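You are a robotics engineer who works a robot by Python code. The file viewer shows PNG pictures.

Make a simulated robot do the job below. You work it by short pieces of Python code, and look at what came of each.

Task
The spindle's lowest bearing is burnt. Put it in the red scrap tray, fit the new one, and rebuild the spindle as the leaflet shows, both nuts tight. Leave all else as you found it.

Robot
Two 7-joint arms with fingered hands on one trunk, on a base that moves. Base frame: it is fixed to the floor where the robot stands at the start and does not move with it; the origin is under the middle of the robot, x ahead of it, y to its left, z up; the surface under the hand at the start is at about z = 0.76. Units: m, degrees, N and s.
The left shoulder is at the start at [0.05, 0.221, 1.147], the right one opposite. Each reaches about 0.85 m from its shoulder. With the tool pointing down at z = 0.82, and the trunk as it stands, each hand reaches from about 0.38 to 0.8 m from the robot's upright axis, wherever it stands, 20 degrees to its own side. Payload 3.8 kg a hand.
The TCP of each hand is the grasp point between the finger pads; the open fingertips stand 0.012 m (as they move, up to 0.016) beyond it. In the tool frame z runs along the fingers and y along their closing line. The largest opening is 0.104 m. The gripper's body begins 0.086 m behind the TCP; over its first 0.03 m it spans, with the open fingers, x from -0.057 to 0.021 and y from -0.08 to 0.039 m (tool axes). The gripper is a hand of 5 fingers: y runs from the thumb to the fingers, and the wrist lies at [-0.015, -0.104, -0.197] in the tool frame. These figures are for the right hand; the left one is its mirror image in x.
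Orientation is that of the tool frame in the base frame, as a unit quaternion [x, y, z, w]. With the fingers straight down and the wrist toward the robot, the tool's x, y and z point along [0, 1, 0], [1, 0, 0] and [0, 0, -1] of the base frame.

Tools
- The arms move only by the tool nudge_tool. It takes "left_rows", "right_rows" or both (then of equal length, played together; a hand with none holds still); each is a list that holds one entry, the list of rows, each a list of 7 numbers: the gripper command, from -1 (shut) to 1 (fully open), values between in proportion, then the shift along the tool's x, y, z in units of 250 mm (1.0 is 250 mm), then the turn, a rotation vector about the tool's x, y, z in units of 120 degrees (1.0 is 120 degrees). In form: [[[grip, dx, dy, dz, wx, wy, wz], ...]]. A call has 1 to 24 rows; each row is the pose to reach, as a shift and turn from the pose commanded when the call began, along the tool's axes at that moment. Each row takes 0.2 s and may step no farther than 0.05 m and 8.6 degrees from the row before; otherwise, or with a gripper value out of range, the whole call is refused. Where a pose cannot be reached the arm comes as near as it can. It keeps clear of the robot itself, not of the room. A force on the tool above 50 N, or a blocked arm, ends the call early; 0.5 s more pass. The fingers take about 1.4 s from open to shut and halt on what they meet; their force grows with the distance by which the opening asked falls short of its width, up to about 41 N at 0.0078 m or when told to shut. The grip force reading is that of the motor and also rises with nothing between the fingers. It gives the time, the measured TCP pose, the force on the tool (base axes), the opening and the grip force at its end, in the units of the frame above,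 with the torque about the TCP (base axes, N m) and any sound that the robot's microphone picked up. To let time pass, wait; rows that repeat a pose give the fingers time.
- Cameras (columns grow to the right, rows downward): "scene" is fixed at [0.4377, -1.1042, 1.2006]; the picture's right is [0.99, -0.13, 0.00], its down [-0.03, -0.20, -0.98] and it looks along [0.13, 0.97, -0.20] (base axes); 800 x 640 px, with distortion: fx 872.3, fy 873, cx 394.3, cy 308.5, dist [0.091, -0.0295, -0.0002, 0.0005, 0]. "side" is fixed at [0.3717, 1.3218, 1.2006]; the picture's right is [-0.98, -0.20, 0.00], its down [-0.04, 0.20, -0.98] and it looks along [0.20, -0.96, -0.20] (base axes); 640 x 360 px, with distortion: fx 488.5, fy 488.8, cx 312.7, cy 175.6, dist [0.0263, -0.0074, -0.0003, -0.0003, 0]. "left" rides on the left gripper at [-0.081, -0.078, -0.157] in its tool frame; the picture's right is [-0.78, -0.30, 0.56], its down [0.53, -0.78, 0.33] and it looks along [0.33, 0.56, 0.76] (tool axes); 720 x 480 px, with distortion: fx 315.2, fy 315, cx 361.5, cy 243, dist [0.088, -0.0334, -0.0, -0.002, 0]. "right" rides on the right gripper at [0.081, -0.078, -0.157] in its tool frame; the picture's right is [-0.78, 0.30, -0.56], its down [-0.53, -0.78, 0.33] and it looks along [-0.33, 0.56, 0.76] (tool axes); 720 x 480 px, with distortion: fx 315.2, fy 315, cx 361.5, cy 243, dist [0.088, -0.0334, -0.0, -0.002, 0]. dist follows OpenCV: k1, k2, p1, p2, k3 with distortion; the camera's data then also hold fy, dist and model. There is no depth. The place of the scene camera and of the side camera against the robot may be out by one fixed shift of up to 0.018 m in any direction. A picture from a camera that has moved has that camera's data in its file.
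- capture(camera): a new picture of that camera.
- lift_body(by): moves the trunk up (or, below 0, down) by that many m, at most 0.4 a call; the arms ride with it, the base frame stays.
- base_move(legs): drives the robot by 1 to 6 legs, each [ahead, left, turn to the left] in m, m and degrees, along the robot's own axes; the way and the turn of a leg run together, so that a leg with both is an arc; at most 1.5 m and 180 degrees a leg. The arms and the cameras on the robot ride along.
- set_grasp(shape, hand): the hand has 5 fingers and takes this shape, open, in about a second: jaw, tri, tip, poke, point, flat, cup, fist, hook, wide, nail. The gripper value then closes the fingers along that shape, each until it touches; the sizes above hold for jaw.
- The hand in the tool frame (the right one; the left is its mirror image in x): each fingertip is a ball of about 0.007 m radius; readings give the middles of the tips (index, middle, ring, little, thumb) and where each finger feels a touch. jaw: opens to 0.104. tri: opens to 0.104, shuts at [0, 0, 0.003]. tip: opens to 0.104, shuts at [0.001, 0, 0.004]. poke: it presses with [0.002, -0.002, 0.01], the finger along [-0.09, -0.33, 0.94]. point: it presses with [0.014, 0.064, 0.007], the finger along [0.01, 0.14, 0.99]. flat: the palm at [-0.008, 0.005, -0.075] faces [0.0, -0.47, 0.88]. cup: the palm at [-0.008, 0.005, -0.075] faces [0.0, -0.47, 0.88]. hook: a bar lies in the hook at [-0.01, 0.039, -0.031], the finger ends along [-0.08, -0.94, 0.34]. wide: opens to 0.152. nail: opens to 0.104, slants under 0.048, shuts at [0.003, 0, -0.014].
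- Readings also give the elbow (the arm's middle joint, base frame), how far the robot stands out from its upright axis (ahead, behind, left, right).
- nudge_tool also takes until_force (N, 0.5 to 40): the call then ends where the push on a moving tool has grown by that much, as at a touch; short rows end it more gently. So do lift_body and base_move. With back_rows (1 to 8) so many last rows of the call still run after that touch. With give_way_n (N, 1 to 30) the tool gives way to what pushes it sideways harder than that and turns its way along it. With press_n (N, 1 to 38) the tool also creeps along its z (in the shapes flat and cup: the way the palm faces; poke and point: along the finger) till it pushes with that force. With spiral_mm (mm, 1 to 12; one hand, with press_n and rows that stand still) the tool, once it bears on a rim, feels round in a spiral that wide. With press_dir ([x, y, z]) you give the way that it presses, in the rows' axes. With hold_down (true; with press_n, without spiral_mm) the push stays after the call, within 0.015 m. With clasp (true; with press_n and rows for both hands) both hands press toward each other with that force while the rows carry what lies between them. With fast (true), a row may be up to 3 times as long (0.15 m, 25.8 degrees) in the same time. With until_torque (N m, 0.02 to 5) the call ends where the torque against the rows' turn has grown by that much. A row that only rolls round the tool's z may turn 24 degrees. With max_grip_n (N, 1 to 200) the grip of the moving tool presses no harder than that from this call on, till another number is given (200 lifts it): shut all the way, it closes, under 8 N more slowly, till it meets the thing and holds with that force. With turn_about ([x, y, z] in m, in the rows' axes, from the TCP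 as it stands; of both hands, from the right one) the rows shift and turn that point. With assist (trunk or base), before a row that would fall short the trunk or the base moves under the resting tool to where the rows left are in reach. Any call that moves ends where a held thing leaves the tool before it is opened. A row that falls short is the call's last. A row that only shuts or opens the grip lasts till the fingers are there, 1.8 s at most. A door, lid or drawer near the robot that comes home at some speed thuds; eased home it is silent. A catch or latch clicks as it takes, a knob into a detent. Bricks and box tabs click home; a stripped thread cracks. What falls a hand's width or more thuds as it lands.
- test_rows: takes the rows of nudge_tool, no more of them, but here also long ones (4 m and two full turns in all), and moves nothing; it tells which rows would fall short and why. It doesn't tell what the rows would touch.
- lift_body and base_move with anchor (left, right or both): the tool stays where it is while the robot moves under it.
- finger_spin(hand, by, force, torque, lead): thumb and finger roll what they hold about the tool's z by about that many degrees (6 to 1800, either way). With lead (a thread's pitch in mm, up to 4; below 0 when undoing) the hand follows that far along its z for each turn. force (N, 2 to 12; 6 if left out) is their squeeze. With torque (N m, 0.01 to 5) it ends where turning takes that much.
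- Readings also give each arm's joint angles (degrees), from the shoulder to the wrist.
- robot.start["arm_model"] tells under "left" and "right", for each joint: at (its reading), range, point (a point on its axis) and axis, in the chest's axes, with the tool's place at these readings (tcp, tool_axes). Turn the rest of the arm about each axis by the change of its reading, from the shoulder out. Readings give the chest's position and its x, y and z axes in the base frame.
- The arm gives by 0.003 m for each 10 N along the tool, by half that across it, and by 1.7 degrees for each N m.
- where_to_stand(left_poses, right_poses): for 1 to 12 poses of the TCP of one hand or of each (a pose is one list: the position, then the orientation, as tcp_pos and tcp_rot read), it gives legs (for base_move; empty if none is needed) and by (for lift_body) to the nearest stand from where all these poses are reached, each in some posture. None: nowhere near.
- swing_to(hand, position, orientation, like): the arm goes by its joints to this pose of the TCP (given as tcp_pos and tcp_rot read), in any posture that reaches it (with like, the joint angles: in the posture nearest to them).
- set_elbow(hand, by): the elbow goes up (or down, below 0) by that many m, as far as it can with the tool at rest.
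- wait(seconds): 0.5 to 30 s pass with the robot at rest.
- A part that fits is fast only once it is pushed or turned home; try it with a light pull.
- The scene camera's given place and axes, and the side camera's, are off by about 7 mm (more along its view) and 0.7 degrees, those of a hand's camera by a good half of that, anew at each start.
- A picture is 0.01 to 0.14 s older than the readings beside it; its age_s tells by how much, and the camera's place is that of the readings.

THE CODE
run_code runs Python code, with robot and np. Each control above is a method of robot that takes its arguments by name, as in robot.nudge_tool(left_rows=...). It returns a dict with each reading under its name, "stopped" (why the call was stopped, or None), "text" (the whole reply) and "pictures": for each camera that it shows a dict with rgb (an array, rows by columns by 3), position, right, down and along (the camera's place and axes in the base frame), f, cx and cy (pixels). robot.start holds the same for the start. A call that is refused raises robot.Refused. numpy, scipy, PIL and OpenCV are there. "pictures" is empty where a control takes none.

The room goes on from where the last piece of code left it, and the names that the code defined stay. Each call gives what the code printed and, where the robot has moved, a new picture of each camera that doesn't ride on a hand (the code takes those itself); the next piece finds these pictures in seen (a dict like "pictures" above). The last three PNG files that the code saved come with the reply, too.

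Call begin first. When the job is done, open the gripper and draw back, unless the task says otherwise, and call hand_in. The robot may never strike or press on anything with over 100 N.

Request:
begin()

```text
The code runs in /workdir/runs/start0.
clock: 0.0
left_tcp_pos: [0.4482, 0.3936, 1.1751]
left_tcp_rot: [0.707, 0.707, 0.0, 0.0]
left_force: [-0.4, 0.5, 1.0]
left_moment: [0.02, -0.03, 0.0]
left_opening: 0.1038
left_grasp_force: 0.1
left_shape: jaw
left_fingertips: [[-0.0068, 0.0581, 0.0029], [0.0108, 0.0591, 0.004], [0.0285, 0.0611, 0.0], [0.0436, 0.0568, -0.0191], [0.0003, -0.0585, 0.002]]
left_joint angles: [67.1, 70.5, -10.5, 107.6, 75.9, -107.0, 21.0]
left_elbow: [0.1499, 0.4961, 1.117]
right_tcp_pos: [0.5536, -0.0068, 1.098]
right_tcp_rot: [0.708, 0.707, 0.0, 0.0]
right_force: [-0.2, -0.5, 0.4]
right_moment: [0.02, 0.02, 0.02]
right_opening: 0.1038
right_grasp_force: 0.1
right_shape: jaw
right_fingertips: [[0.0065, 0.0583, 0.003], [-0.0109, 0.0584, 0.0038], [-0.0282, 0.0591, 0.0004], [-0.0426, 0.0572, -0.0188], [0.0005, -0.0585, 0.0016]]
right_joint angles: [100.0, 21.4, -67.9, 93.4, -122.2, 98.3, -116.8]
right_elbow: [0.3332, -0.3015, 1.1651]
trunk travel left (down, up): [-0.225, 0.231]
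robot x, y, heading: [0.0008, -0.0001, 0.0]
stands out: [0.629, 0.319, 0.567, 0.374]
chest position: [0.0116, 0.0005, 1.1528]
chest axes: [[0.99, 0.0, -0.1411], [0.0, 1.0, -0.0001], [0.1411, 0.0001, 0.99]]
at 0 s; pictures: scene, side
```

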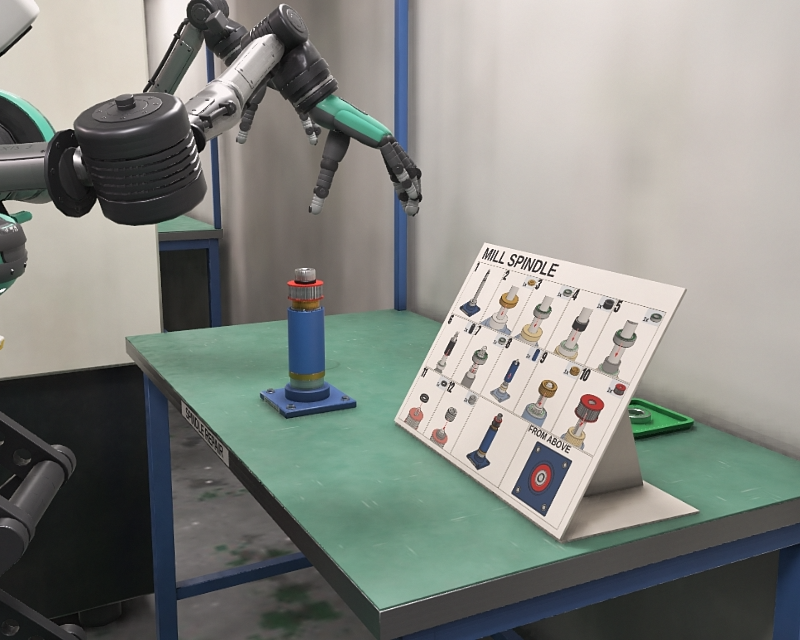

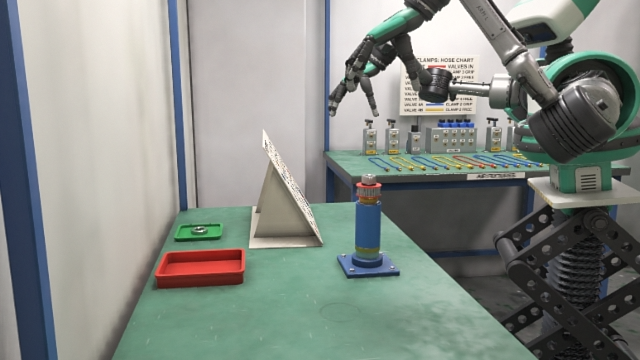

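```python
from PIL import Image
import cv2, os
print(robot.start.keys())
print({k:(v if k!='rgb' else v.shape) for k,v in robot.start['pictures']['scene'].items()})
def save(img,name,crop=None,s=1):
    im=Image.fromarray(np.asarray(img).astype(np.uint8))
    if crop: im=im.crop(crop)
    if s!=1: im=im.resize((int(im.width*s),int(im.height*s)),Image.LANCZOS)
    im.save(name)
sc=robot.start['pictures']['scene']['rgb']
save(sc,'leaf.png',(385,230,705,550),4)
r=robot.capture(camera='right'); l=robot.capture(camera='left')
print(r['text'])
save(r['pictures']['right']['rgb'],'r.png',None,1.5); save(l['pictures']['left']['rgb'],'l.png',None,1.5)
print(robot.start['arm_model'])
```

```text
dict_keys(['stopped', 'text', 'clock', 'left_tcp_pos', 'left_tcp_rot', 'left_force', 'left_moment', 'left_opening', 'left_grasp_force', 'left_shape', 'left_fingertips', 'left_joint angles', 'left_elbow', 'right_tcp_pos', 'right_tcp_rot', 'right_force', 'right_moment', 'right_opening', 'right_grasp_force', 'right_shape', 'right_fingertips', 'right_joint angles', 'right_elbow', 'trunk travel left (down, up)', 'robot x, y, heading', 'stands out', 'chest position', 'chest axes', 'pictures', 'arm_model'])
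{'position': array([ 0.4377, -1.1042,  1.2006]), 'right': array([ 0.9916, -0.1295,  0.    ]), 'down': array([-0.0265, -0.203 , -0.9788]), 'along': array([ 0.1267,  0.9706, -0.2047]), 'f': 872.3, 'cx': 394.3, 'cy': 308.5, 'fy': 873.0, 'dist': array([ 0.091 , -0.0295, -0.0002,  0.0005,  0.    ]), 'model': 'radial', 'age_s': 0.1, 'rgb': (640, 800, 3)}
taken
{'left': {'at': [67.06, 70.47, -10.5, 107.55, 75.88, -107.0, 20.98], 'range': [[-66.0, 170.0], [-23.0, 147.0], [-147.0, 147.0], [2.0, 144.0], [-164.0, 164.0], [-115.0, 115.0], [-172.0, 172.0]], 'point': [[0.0397, 0.152, 0.0002], [0.0397, 0.221, 0.0002], [0.0666, 0.3035, -0.0112], [0.1456, 0.4944, -0.0129], [0.2035, 0.4845, 0.0789], [0.2979, 0.4081, 0.266], [0.3368, 0.4082, 0.2272]], 'axis': [[0.0, -1.0, -0.0001], [0.3896, -0.0001, 0.921], [-0.3079, -0.9425, 0.1301], [0.7825, -0.3286, -0.5288], [-0.4231, 0.3424, -0.8389], [-0.252, -0.9338, -0.254], [-0.7086, -0.0007, 0.7056]], 'slides': [False, False, False, False, False, False, False], 'tcp': [0.4291, 0.3933, 0.0855], 'tool_axes': [[-0.0006, 1.0, 0.0003], [0.99, 0.0006, 0.1412], [0.1412, 0.0004, -0.99]]}, 'right': {'at': [100.0, 21.39, -67.93, 93.36, -122.24, 98.29, -116.85], 'range': [[-66.0, 170.0], [-23.0, 147.0], [-147.0, 147.0], [2.0, 144.0], [-164.0, 164.0], [-115.0, 115.0], [-172.0, 172.0]], 'point': [[0.0397, -0.1522, 0.0002], [0.0397, -0.2212, 0.0002], [0.12, -0.2532, 0.0144], [0.3154, -0.3022, 0.0601], [0.3653, -0.2188, 0.1096], [0.4128, -0.0219, 0.2029], [0.4518, -0.0219, 0.1641]], 'axis': [[0.0, -1.0, -0.0001], [0.1738, 0.0001, -0.9848], [0.917, -0.3647, 0.1618], [-0.296, -0.3499, 0.8888], [0.2133, 0.8828, 0.4186], [-0.6296, 0.4518, -0.632], [0.7085, 0.0001, -0.7058]], 'slides': [False, False, False, False, False, False, False], 'tcp': [0.5441, -0.0069, 0.0224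], 'tool_axes': [[0.0001, 1.0, 0.0002], [0.99, -0.0001, 0.1411], [0.1411, 0.0002, -0.99]]}}
at 0 s; pictures: leaf.png, r.png, l.png
```

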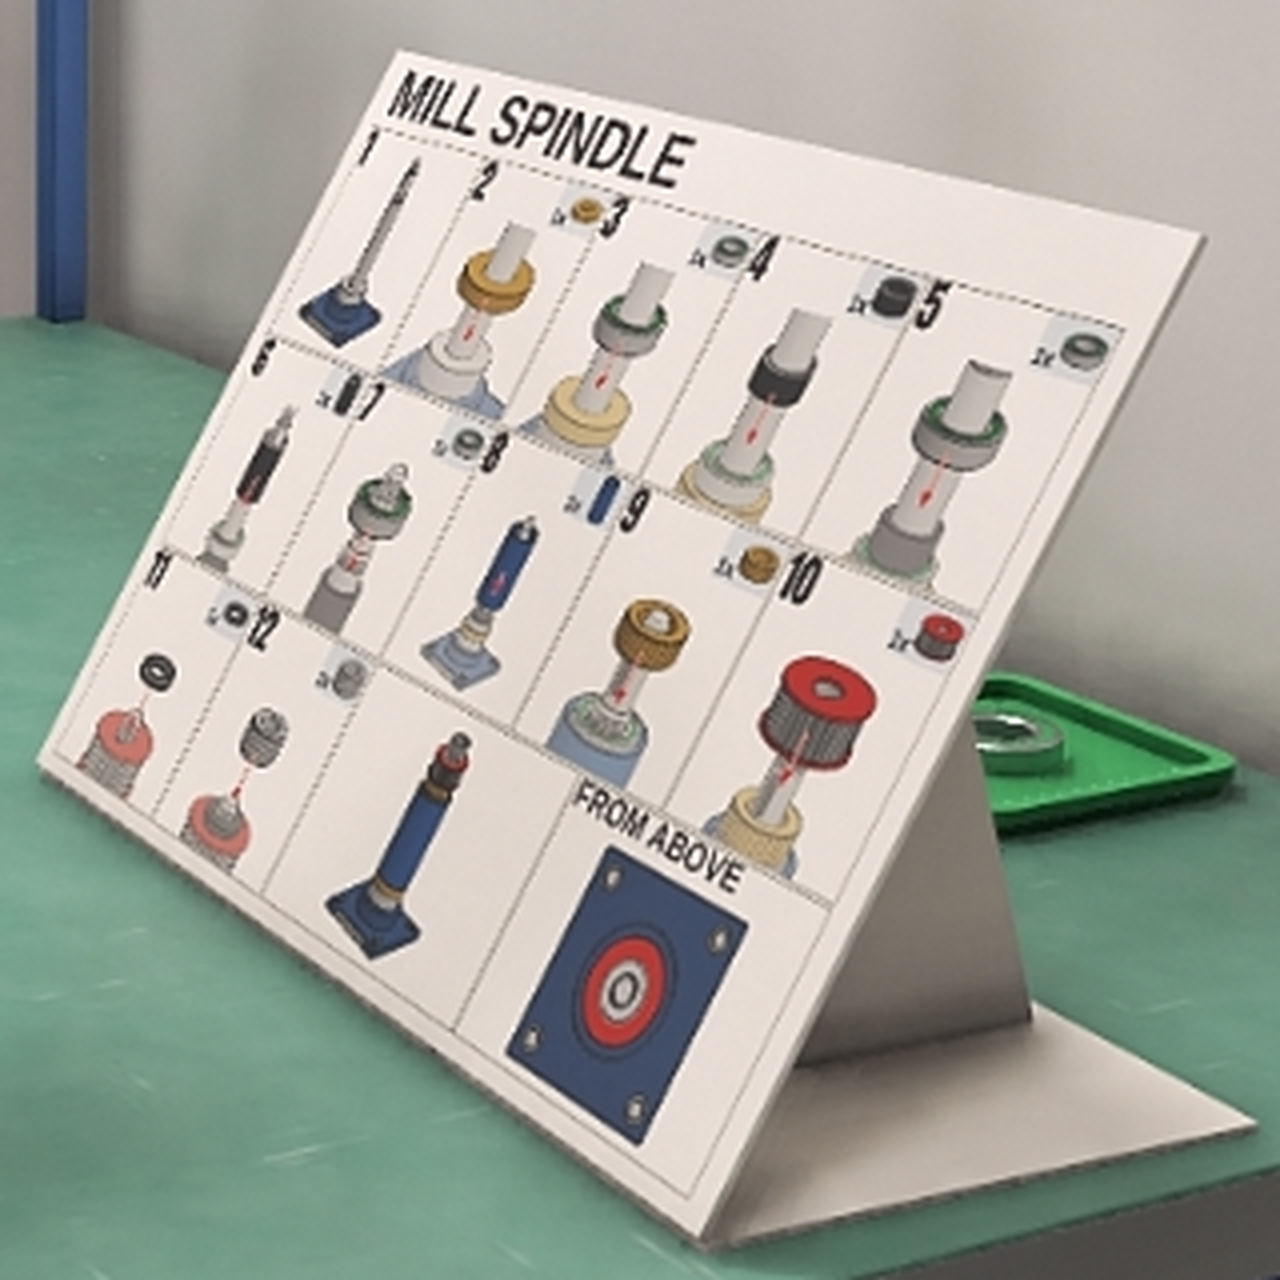

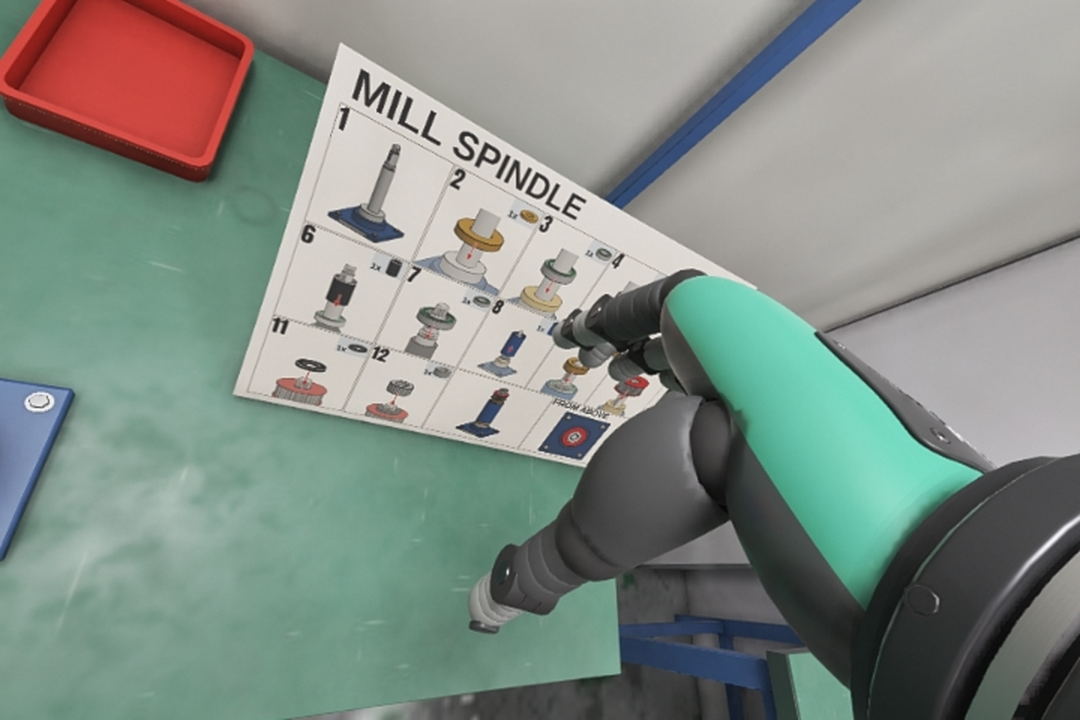

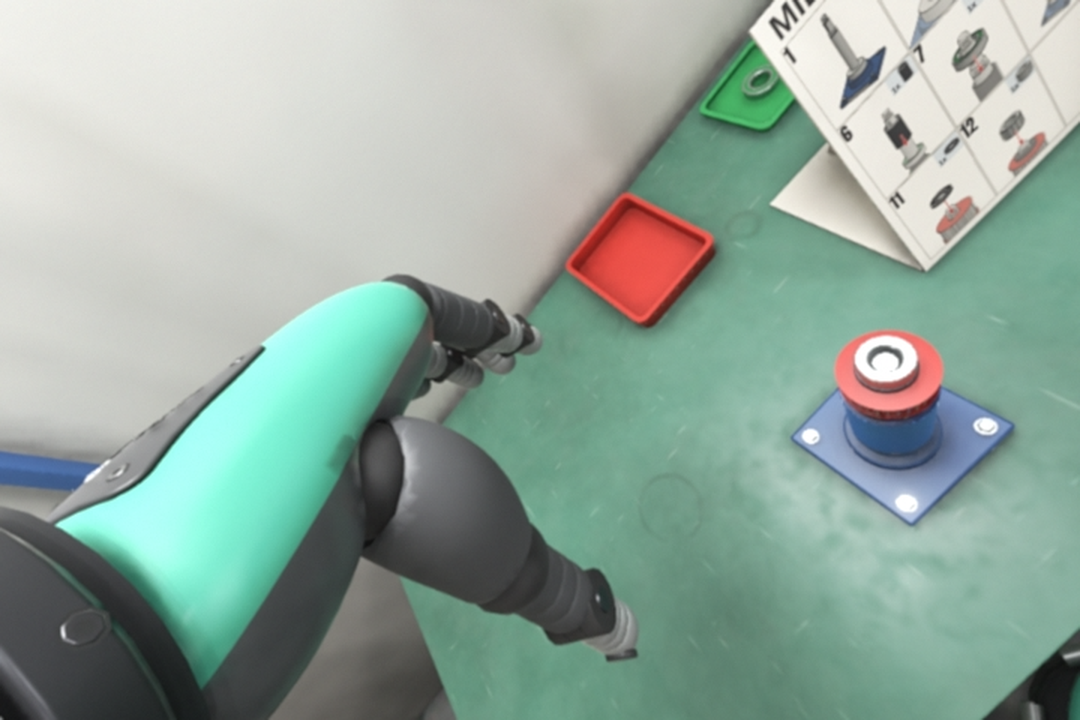

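```python
from scipy.spatial.transform import Rotation as Rot
np.set_printoptions(precision=4,suppress=True,linewidth=160)
def Kof(p): return np.array([[p['f'],0,p['cx']],[0,p.get('fy',p['f']),p['cy']],[0,0,1.]])
def Rof(p): return np.array([p['right'],p['down'],p['along']],float)
def ray(p,u,v):
    n=cv2.undistortPoints(np.array([[[u,v]]],float),Kof(p),np.array(p['dist'],float))[0,0]
    d=Rof(p).T@np.array([n[0],n[1],1.]); return np.array(p['position'],float),d/np.linalg.norm(d)
def proj(p,X):
    X=np.atleast_2d(np.array(X,float)); c=(X-np.array(p['position']))@Rof(p).T
    uv,_=cv2.projectPoints(c,np.zeros(3),np.zeros(3),Kof(p),np.array(p['dist'],float)); return uv[:,0,:].squeeze()
def onz(p,u,v,z):
    o,d=ray(p,u,v); return o+d*(z-o[2])/d[2]
def tri(obs):
    A=np.zeros((3,3));b=np.zeros(3);rs=[ray(*o) for o in obs]
    for o,d in rs:
        M=np.eye(3)-np.outer(d,d);A+=M;b+=M@o
    X=np.linalg.solve(A,b)
    return X,[float(np.linalg.norm(np.cross(X-o,d))) for o,d in rs]
S0=robot.start['pictures']['scene']; D0=robot.start['pictures']['side']; L0=l['pictures']['left']; R0=r['pictures']['right']
save(S0['rgb'],'a.png',(250,255,370,425),7)
save(D0['rgb'],'b.png',(325,165,415,290),8)
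save(R0['rgb'],'c.png',(140,20,480,320),3.5)
print(tri([(S0,305,270),(D0,368.5,176),(L0,886/1.5,358/1.5)]))
```

```text
(array([0.4745, 0.2458, 0.9798]), [0.0013350141624406968, 0.006178686509002753, 0.006531373493364302])
at 0 s; pictures: a.png, b.png, c.png
```

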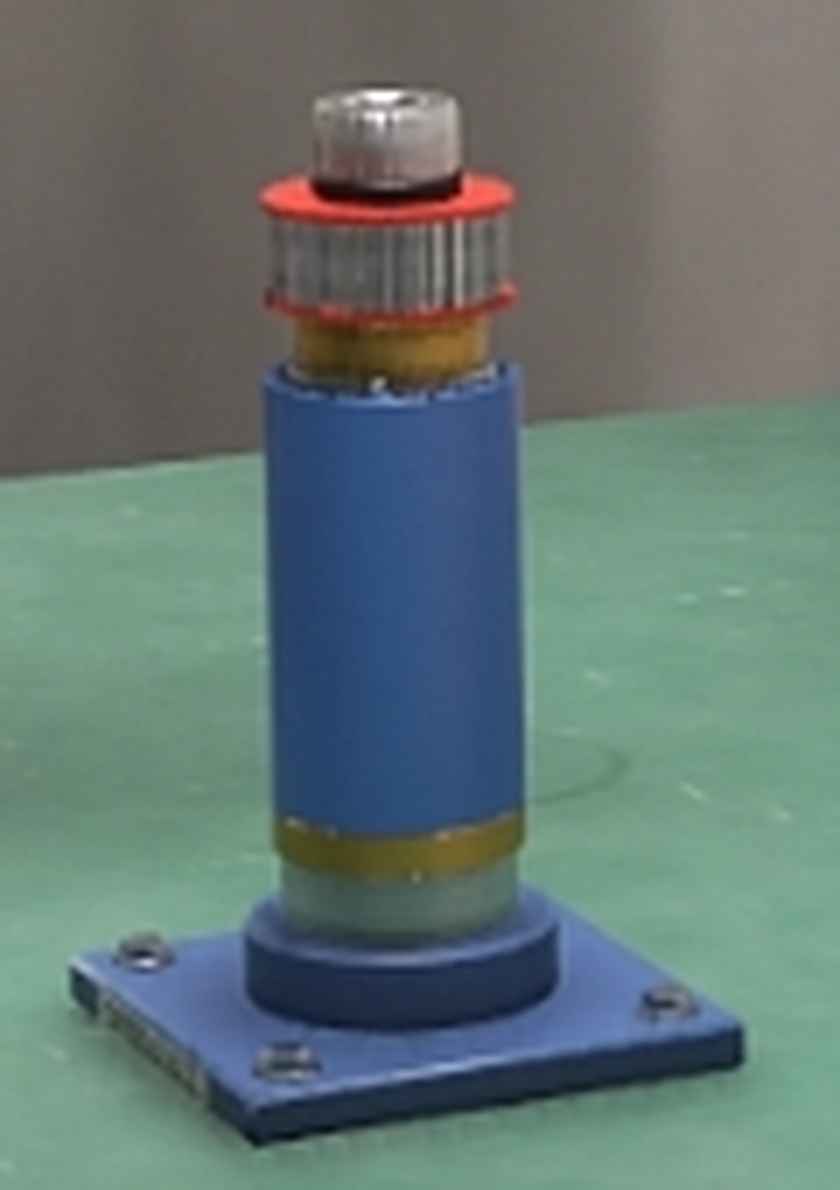

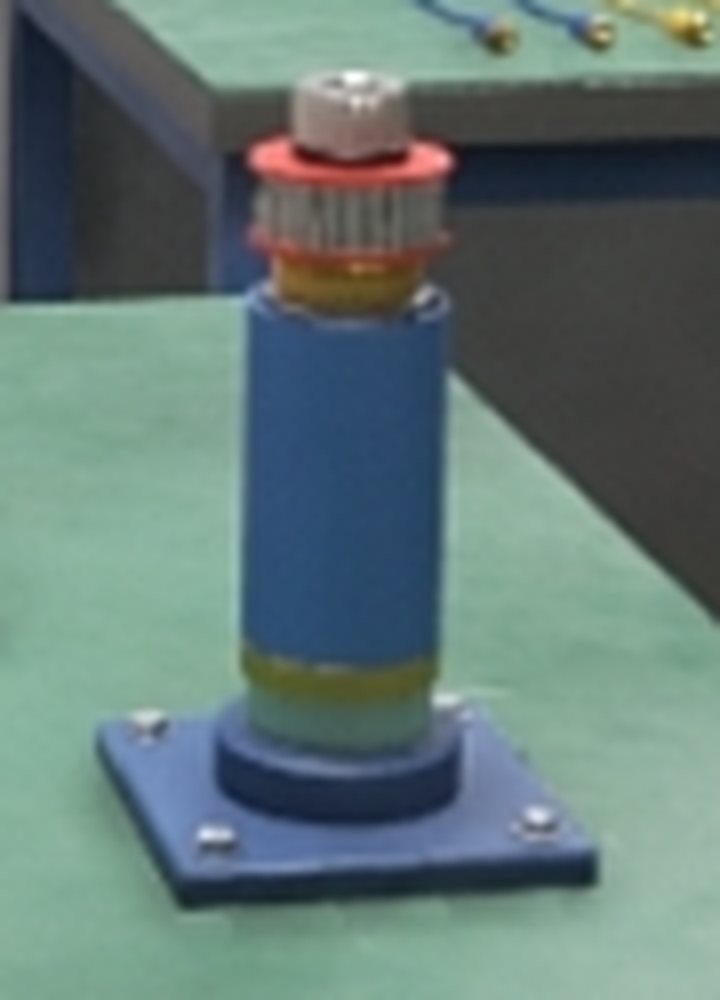

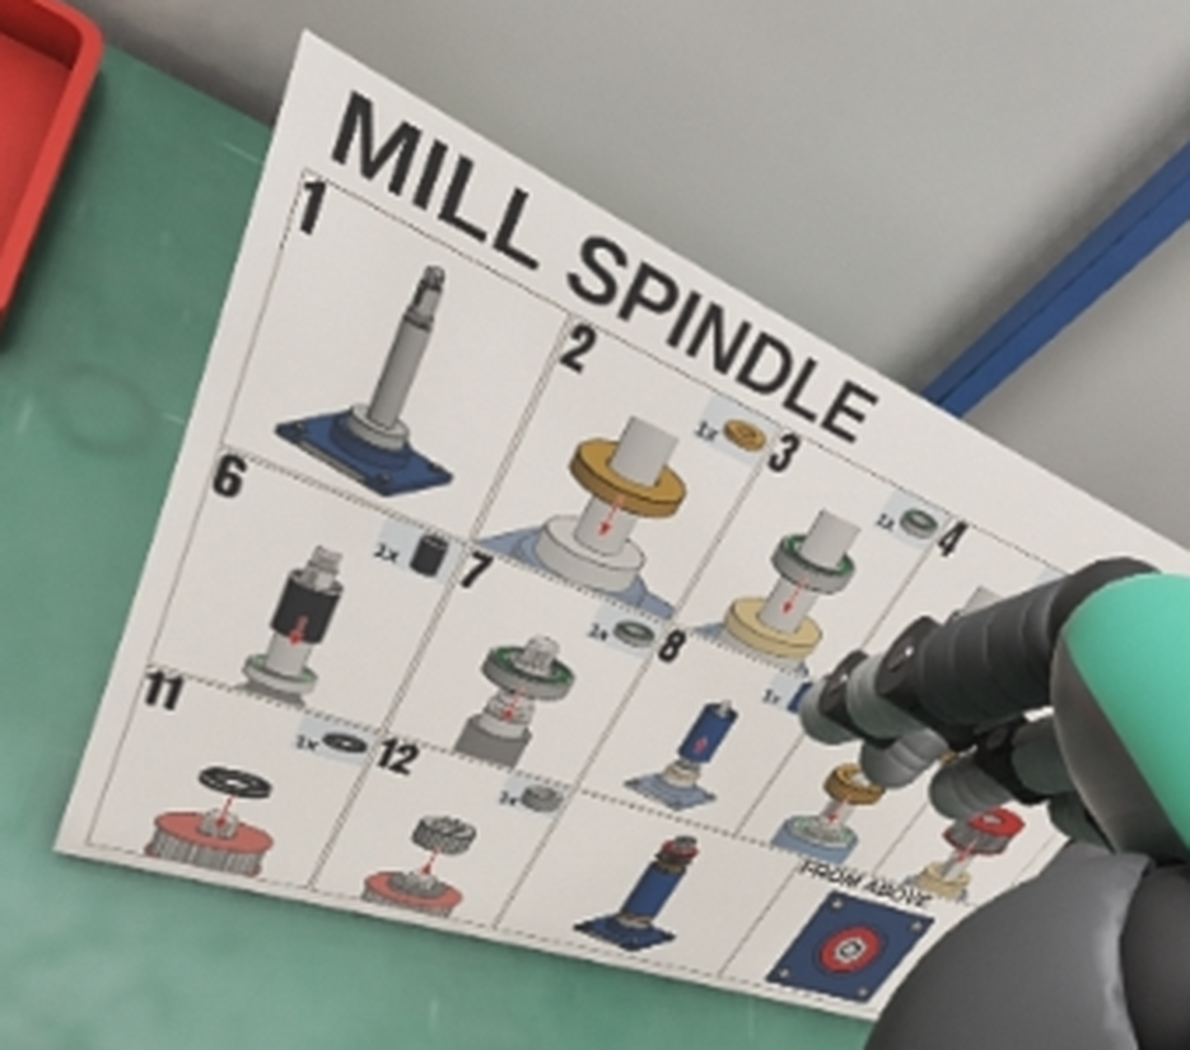

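```python
print('table corners scene', onz(S0,126,337,.76), onz(S0,381,610,.76), onz(S0,405,309,.76))
print('leaflet', tri([(S0,485,243),(R0,342/1.5,43/1.5),(L0,750/1.5,32/1.5),(D0,264,130)]))
print('leaflet bl', tri([(S0,395,421),(R0,234/1.5,392/1.5),(L0,925/1.5,270/1.5),(D0,322,245)]))
print('leaflet br', onz(S0,561,541,.76), 'foot',onz(S0,699,512,.76), onz(D0,249,247,.76))
print('new bearing', tri([(S0,634,411),(D0,200,229),(L0,760/1.5,82/1.5)]))
for uv in [(628,193),(716,237),(648,322),(566,266)]: print('red',onz(L0,uv[0]/1.5,uv[1]/1.5,.79))
for uv in [(165,252),(245,249),(244,272),(155,276)]: print('redS',onz(D0,uv[0],uv[1],.79))
for uv in [(179,225),(223,224),(221,237),(173,238)]: print('green',onz(D0,uv[0],uv[1],.77))
for uv in [(792,438),(912,523),(1014,426)]: print('plate',onz(L0,uv[0]/1.5,uv[1]/1.5,.77))
print('table side',onz(D0,180,209,.76),onz(D0,112,359,.76),onz(D0,537,359,.76),onz(D0,385,215,.76))
print(tri([(S0,250+250/7,255+1112/7),(L0,1014/1.5,426/1.5)]))
print(tri([(S0,250+70/7,255+965/7),(L0,912/1.5,523/1.5),(D0,325+597/8,165+853/8)]))
```

```text
table corners scene [0.1082 0.766  0.76  ] [ 0.5215 -0.3664  0.76  ] [0.7357 0.9756 0.76  ]
leaflet (array([0.7377, 0.1695, 1.0438]), [0.015415822380370797, 0.0027091079916909443, 0.00915459656876575, 0.021600311865597754])
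leaflet bl (array([0.6049, 0.1287, 0.7685]), [0.005215821845260952, 0.010894914793704889, 0.004041567666795759, 0.009751022094920203])
leaflet br [ 0.7302 -0.2548  0.76  ] foot [ 0.9114 -0.2021  0.76  ] [0.7815 0.1735 0.76  ]
new bearing (array([0.9564, 0.0974, 0.779 ]), [0.001556251416352164, 0.006962667456920788, 0.005507415592601661])
red [0.9446 0.3158 0.79  ]
red [0.779  0.2577 0.79  ]
red [0.7271 0.3852 0.79  ]
red [0.9021 0.4527 0.79  ]
redS [0.9359 0.3236 0.79  ]
redS [0.7585 0.2667 0.79  ]
redS [0.7136 0.3992 0.79  ]
redS [0.8872 0.4558 0.79  ]
green [1.0326 0.0645 0.77  ]
green [0.9111 0.0296 0.77  ]
green [0.8719 0.1406 0.77  ]
green [0.9945 0.1741 0.77  ]
plate [0.517  0.3199 0.77  ]
plate [0.4077 0.2788 0.77  ]
plate [0.4466 0.1694 0.77  ]
table side [ 1.127  -0.1282  0.76  ] [0.8248 0.701  0.76  ] [0.1693 0.5636 0.76  ] [ 0.4537 -0.1963  0.76  ]
(array([0.4421, 0.1704, 0.7739]), [0.003949702813688336, 0.00394970281368817])
(array([0.399 , 0.2803, 0.7723]), [0.002286467765397926, 0.008611838336634488, 0.007489616516029822])
at 0 s; pictures: none, as the robot has not moved
```

```python
ST={'r':robot.start}
def upd(r):
    if 'left_tcp_pos' in r: ST['r']=r
    return r
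def pose(h):
    r=ST['r']; return np.array(r[h+'_tcp_pos'],float), Rot.from_quat(r[h+'_tcp_rot'])
def brief(h,r=None):
    r=r or ST['r']
    print(h[0].upper(),'t=%.0f'%r['clock'],'p',np.array(r[h+'_tcp_pos']),'F',r[h+'_force'],'M',r[h+'_moment'],'open',r[h+'_opening'],'gf',r[h+'_grasp_force'],'stop:',r['stopped'])
def extra(r=None):
    r=r or ST['r']
    skip=('clock','left_tcp','right_tcp','left_force:','right_force:','left_moment','right_moment','left_opening','right_opening','left_grasp_force','right_grasp_force','left_shape','right_shape','left_fingertips','right_fingertips','left_joint','right_joint','left_elbow','right_elbow','trunk travel','robot x','stands out','chest')
    t=[s for s in r['text'].split('\n') if not s.startswith(skip)]
    if t: print('   |',' | '.join(t))
GR={'left':1.0,'right':1.0}
def mkrows(h,p1,R1,g=None,step=0.04,astep=7.5,n=None):
    p0,R0_=pose(h); g=GR[h] if g is None else g
    d=R0_.inv().apply(np.array(p1,float)-p0); w=(R0_.inv()*R1).as_rotvec() if R1 is not None else np.zeros(3)
    if n is None: n=max(1,int(np.ceil(max(np.linalg.norm(d)/step,np.degrees(np.linalg.norm(w))/astep))))
    return [[g]+list(d*k/n/.25)+list(np.degrees(w)*k/n/120) for k in range(1,n+1)]
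def nudge(h,rows,**kw):
    rows=[[float(x) for x in r_] for r_ in rows]
    r=robot.nudge_tool(**{h+'_rows':[rows]},**kw); GR[h]=rows[-1][0]; return upd(r)
def test(h,p1,R1):
    rows=mkrows(h,p1,R1)
    if len(rows)>24: rows=mkrows(h,p1,R1,n=24)
    return robot.test_rows(**{h+'_rows':[[[float(x) for x in r_] for r_ in rows]]})['text']
def go(h,p1,R1=None,g=None,step=0.04,astep=7.5,q=False,**kw):
    while True:
        rows=mkrows(h,p1,R1,g,step,astep)
        last=len(rows)<=24
        r=nudge(h,rows[:24],**kw)
        if last or r['stopped']: break
    if not q or r['stopped']:
        brief(h); extra()
    return r
def rel(h,d,g=None,step=0.04,q=False,**kw):
    return go(h,pose(h)[0]+np.array(d,float),None,g,step,q=q,**kw)
RD=Rot.from_matrix(np.array([[0,1,0],[1,0,0],[0,0,-1.]]).T)
def ori(h,yaw=0,tilt=0,pitch=0):
    # tilt: lean about the closing line so that the index side turns up; pitch: about tool x
    s=1 if h=='right' else -1
    return Rot.from_euler('z',yaw,degrees=True)*RD*Rot.from_euler('y',s*tilt,degrees=True)*Rot.from_euler('x',pitch,degrees=True)
def cap(c): return robot.capture(camera=c)['pictures'][c]
for h in ('left','right'):
    print(h, ori(h,0,40).as_matrix())
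CAMP={'right':np.array([.081,-.078,-.157]),'left':np.array([-.081,-.078,-.157])}
for h,P in (('right',R0),('left',L0)):
    p,R=pose(h); print(h,R.inv().apply(P['position']-p), R.inv().apply(Rof(P)))
print(test('right',[0.55,-0.1,1.0],ori('right',20,0,20)))
print(test('right',[0.55,-0.1,1.0],ori('right',20,0,-20)))
print(ori('right',0,0,20).as_matrix())
```

```text
left [[ 0.      1.      0.    ]
 [ 0.766   0.     -0.6428]
 [-0.6428  0.     -0.766 ]]
right [[ 0.      1.      0.    ]
 [ 0.766   0.      0.6428]
 [ 0.6428  0.     -0.766 ]]
right [ 0.0827 -0.0778 -0.1572] [[-0.7756  0.2968 -0.5571]
 [-0.5361 -0.7757  0.333 ]
 [-0.3333  0.5569  0.7608]]
left [-0.0808 -0.0775 -0.1585] [[-0.7766 -0.2943  0.5571]
 [ 0.5337 -0.7771  0.3336]
 [ 0.3348  0.5564  0.7605]]
every row is in reach
right fingertips at the last pose, as now bent (base frame): [[0.598, -0.076, 0.977], [0.604, -0.092, 0.976], [0.611, -0.107, 0.98], [0.621, -0.12, 0.998], [0.497, -0.119, 1.018]]
every row is in reach
right fingertips at the last pose, as now bent (base frame): [[0.6, -0.075, 1.017], [0.607, -0.091, 1.016], [0.611, -0.107, 1.02], [0.608, -0.124, 1.037], [0.498, -0.119, 0.978]]
[[ 0.      0.9397 -0.342 ]
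 [ 1.      0.      0.    ]
 [ 0.     -0.342  -0.9397]]
at 0 s; pictures: scene, side
```

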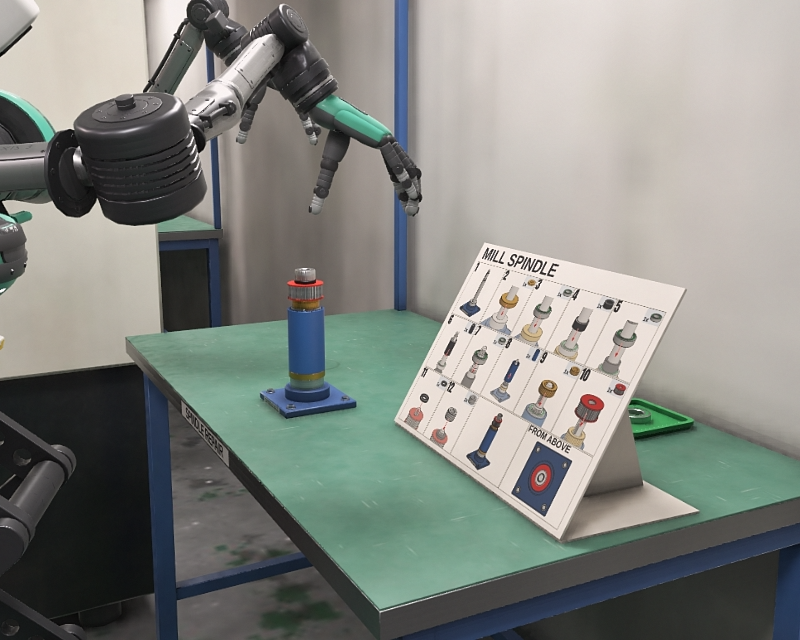

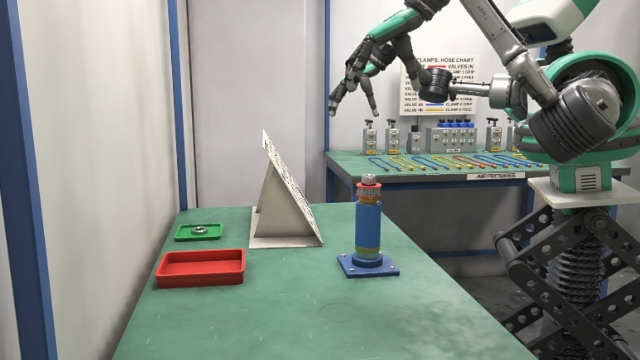

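```python
TA=np.array([np.cos(np.radians(20)),np.sin(np.radians(20)),0]);TB=np.array([-TA[1],TA[0],0]);TO=np.array([0.5215,-0.366,0])
def T(a,b,z): return TO+a*TA+b*TB+np.array([0,0,z])
def toT(p): d=np.array(p)-TO; return np.array([d@TA,d@TB,d[2]])
upd(robot.set_grasp(shape='fist',hand='right'))
Rr=ori('right',20,0,5)
print(test('right',T(.19,.12,.93),Rr))
go('right',T(.19,.12,.93),Rr)
P1=cap('right'); save(P1['rgb'],'a.png',None,2)
print(ST['r']['right_joint angles'],ST['r']['chest position'])
```

```text
every row is in reach
right fingertips at the last pose, as now bent (base frame): [[0.656, -0.184, 0.984], [0.659, -0.198, 0.985], [0.663, -0.213, 0.99], [0.666, -0.225, 0.992], [0.673, -0.161, 0.948]]
R t=4 p [ 0.6573 -0.1895  0.929 ] F [0.3, 0.7, -0.1] M [-0.02, -0.03, 0.02] open 0.0962 gf 0.1 stop: None
   | right joints allow a turn about the tool's z of: [100.0, 0.0]
[83.6, 39.0, -68.9, 74.5, -111.5, 67.1, -166.5] [0.0113, 0.0007, 1.1528]
at 4 s; pictures: scene, side, a.png
```

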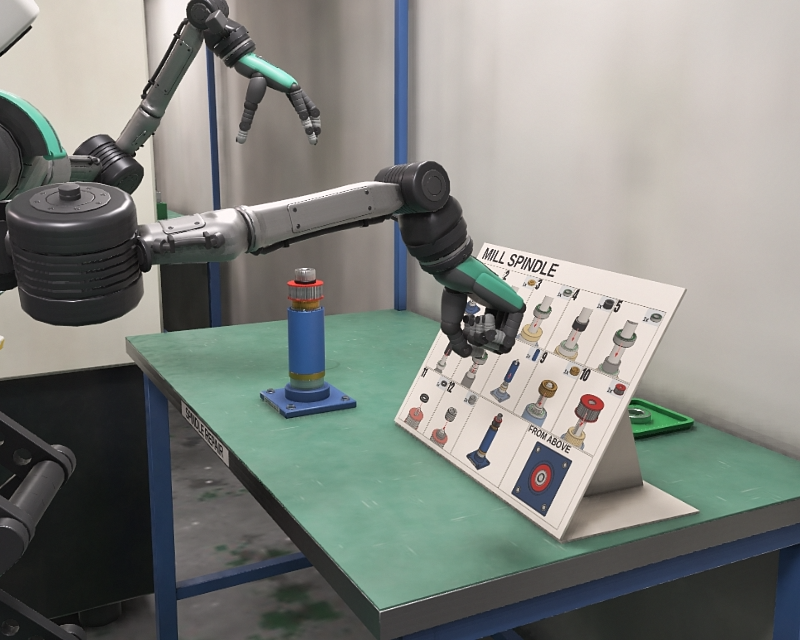

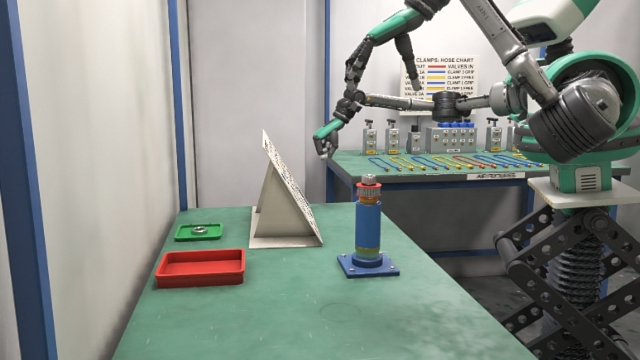

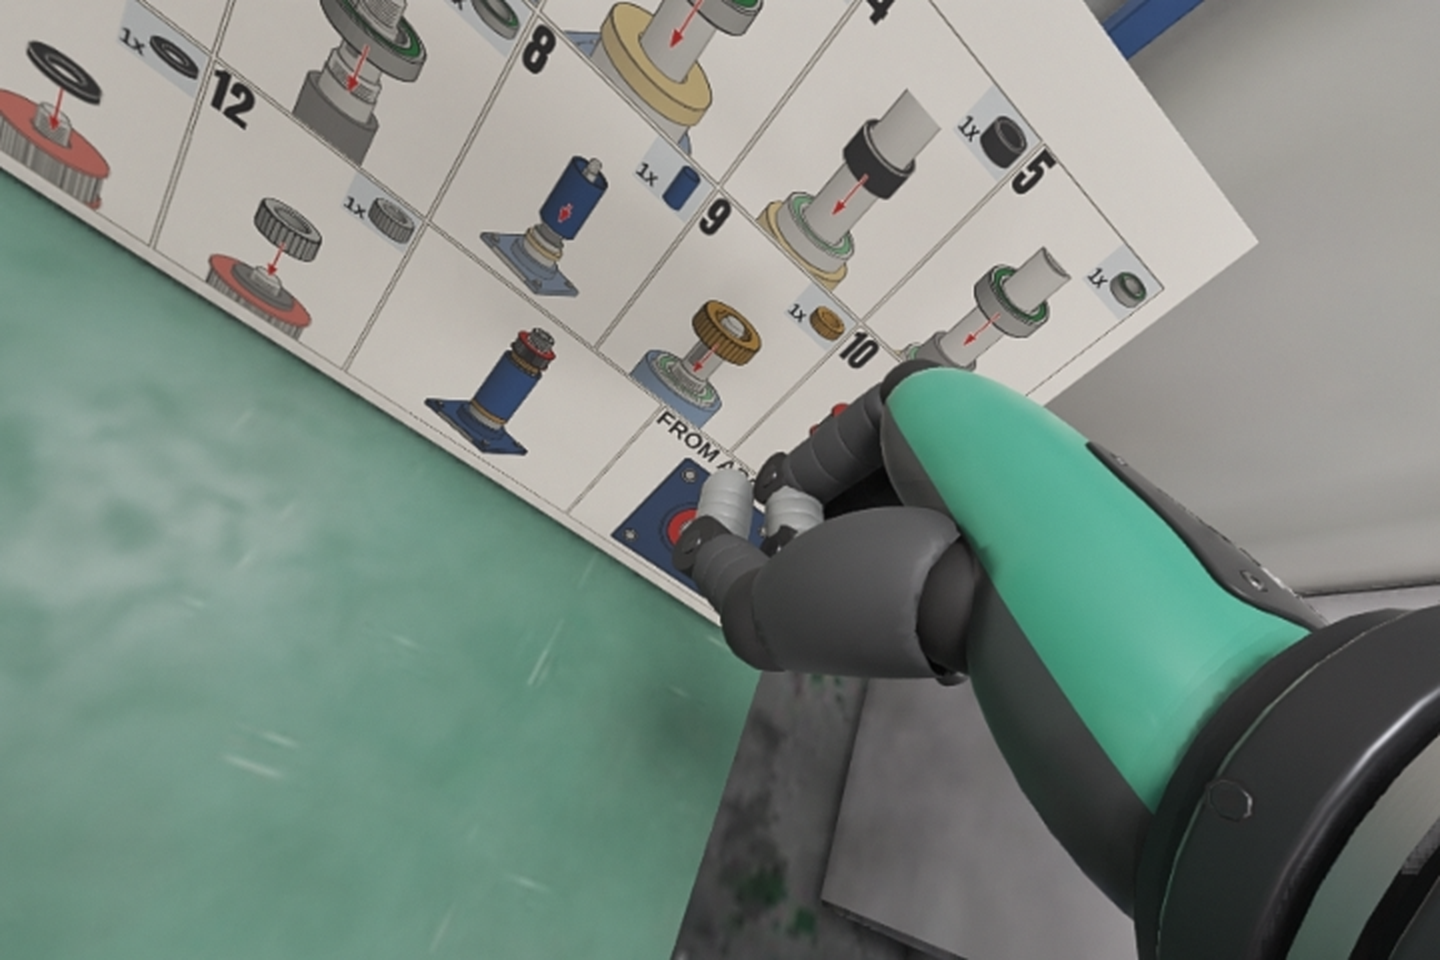

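```python
Rr=ori('right',20,0,-8)
go('right',T(.24,.26,1.02),Rr)
P2=cap('right'); save(P2['rgb'],'a.png',(0,0,520,360),2.8)
go('right',T(.22,.13,.97),Rr)
P3=cap('right'); save(P3['rgb'],'b.png',(0,0,520,360),2.8)
```

```text
R t=5 p [ 0.6588 -0.0395  1.0213] F [-0.7, 0.1, 0.0] M [0.0, -0.01, 0.0] open 0.0962 gf 0.1 stop: None
   | right joints allow a turn about the tool's z of: [100.0, -20.0]
R t=7 p [ 0.6848 -0.1679  0.9695] F [-0.6, 0.8, 0.3] M [-0.02, 0.01, -0.02] open 0.0962 gf 0.1 stop: None
   | right joints allow a turn about the tool's z of: [110.0, 0.0]
at 7 s; pictures: scene, side, a.png, b.png
```

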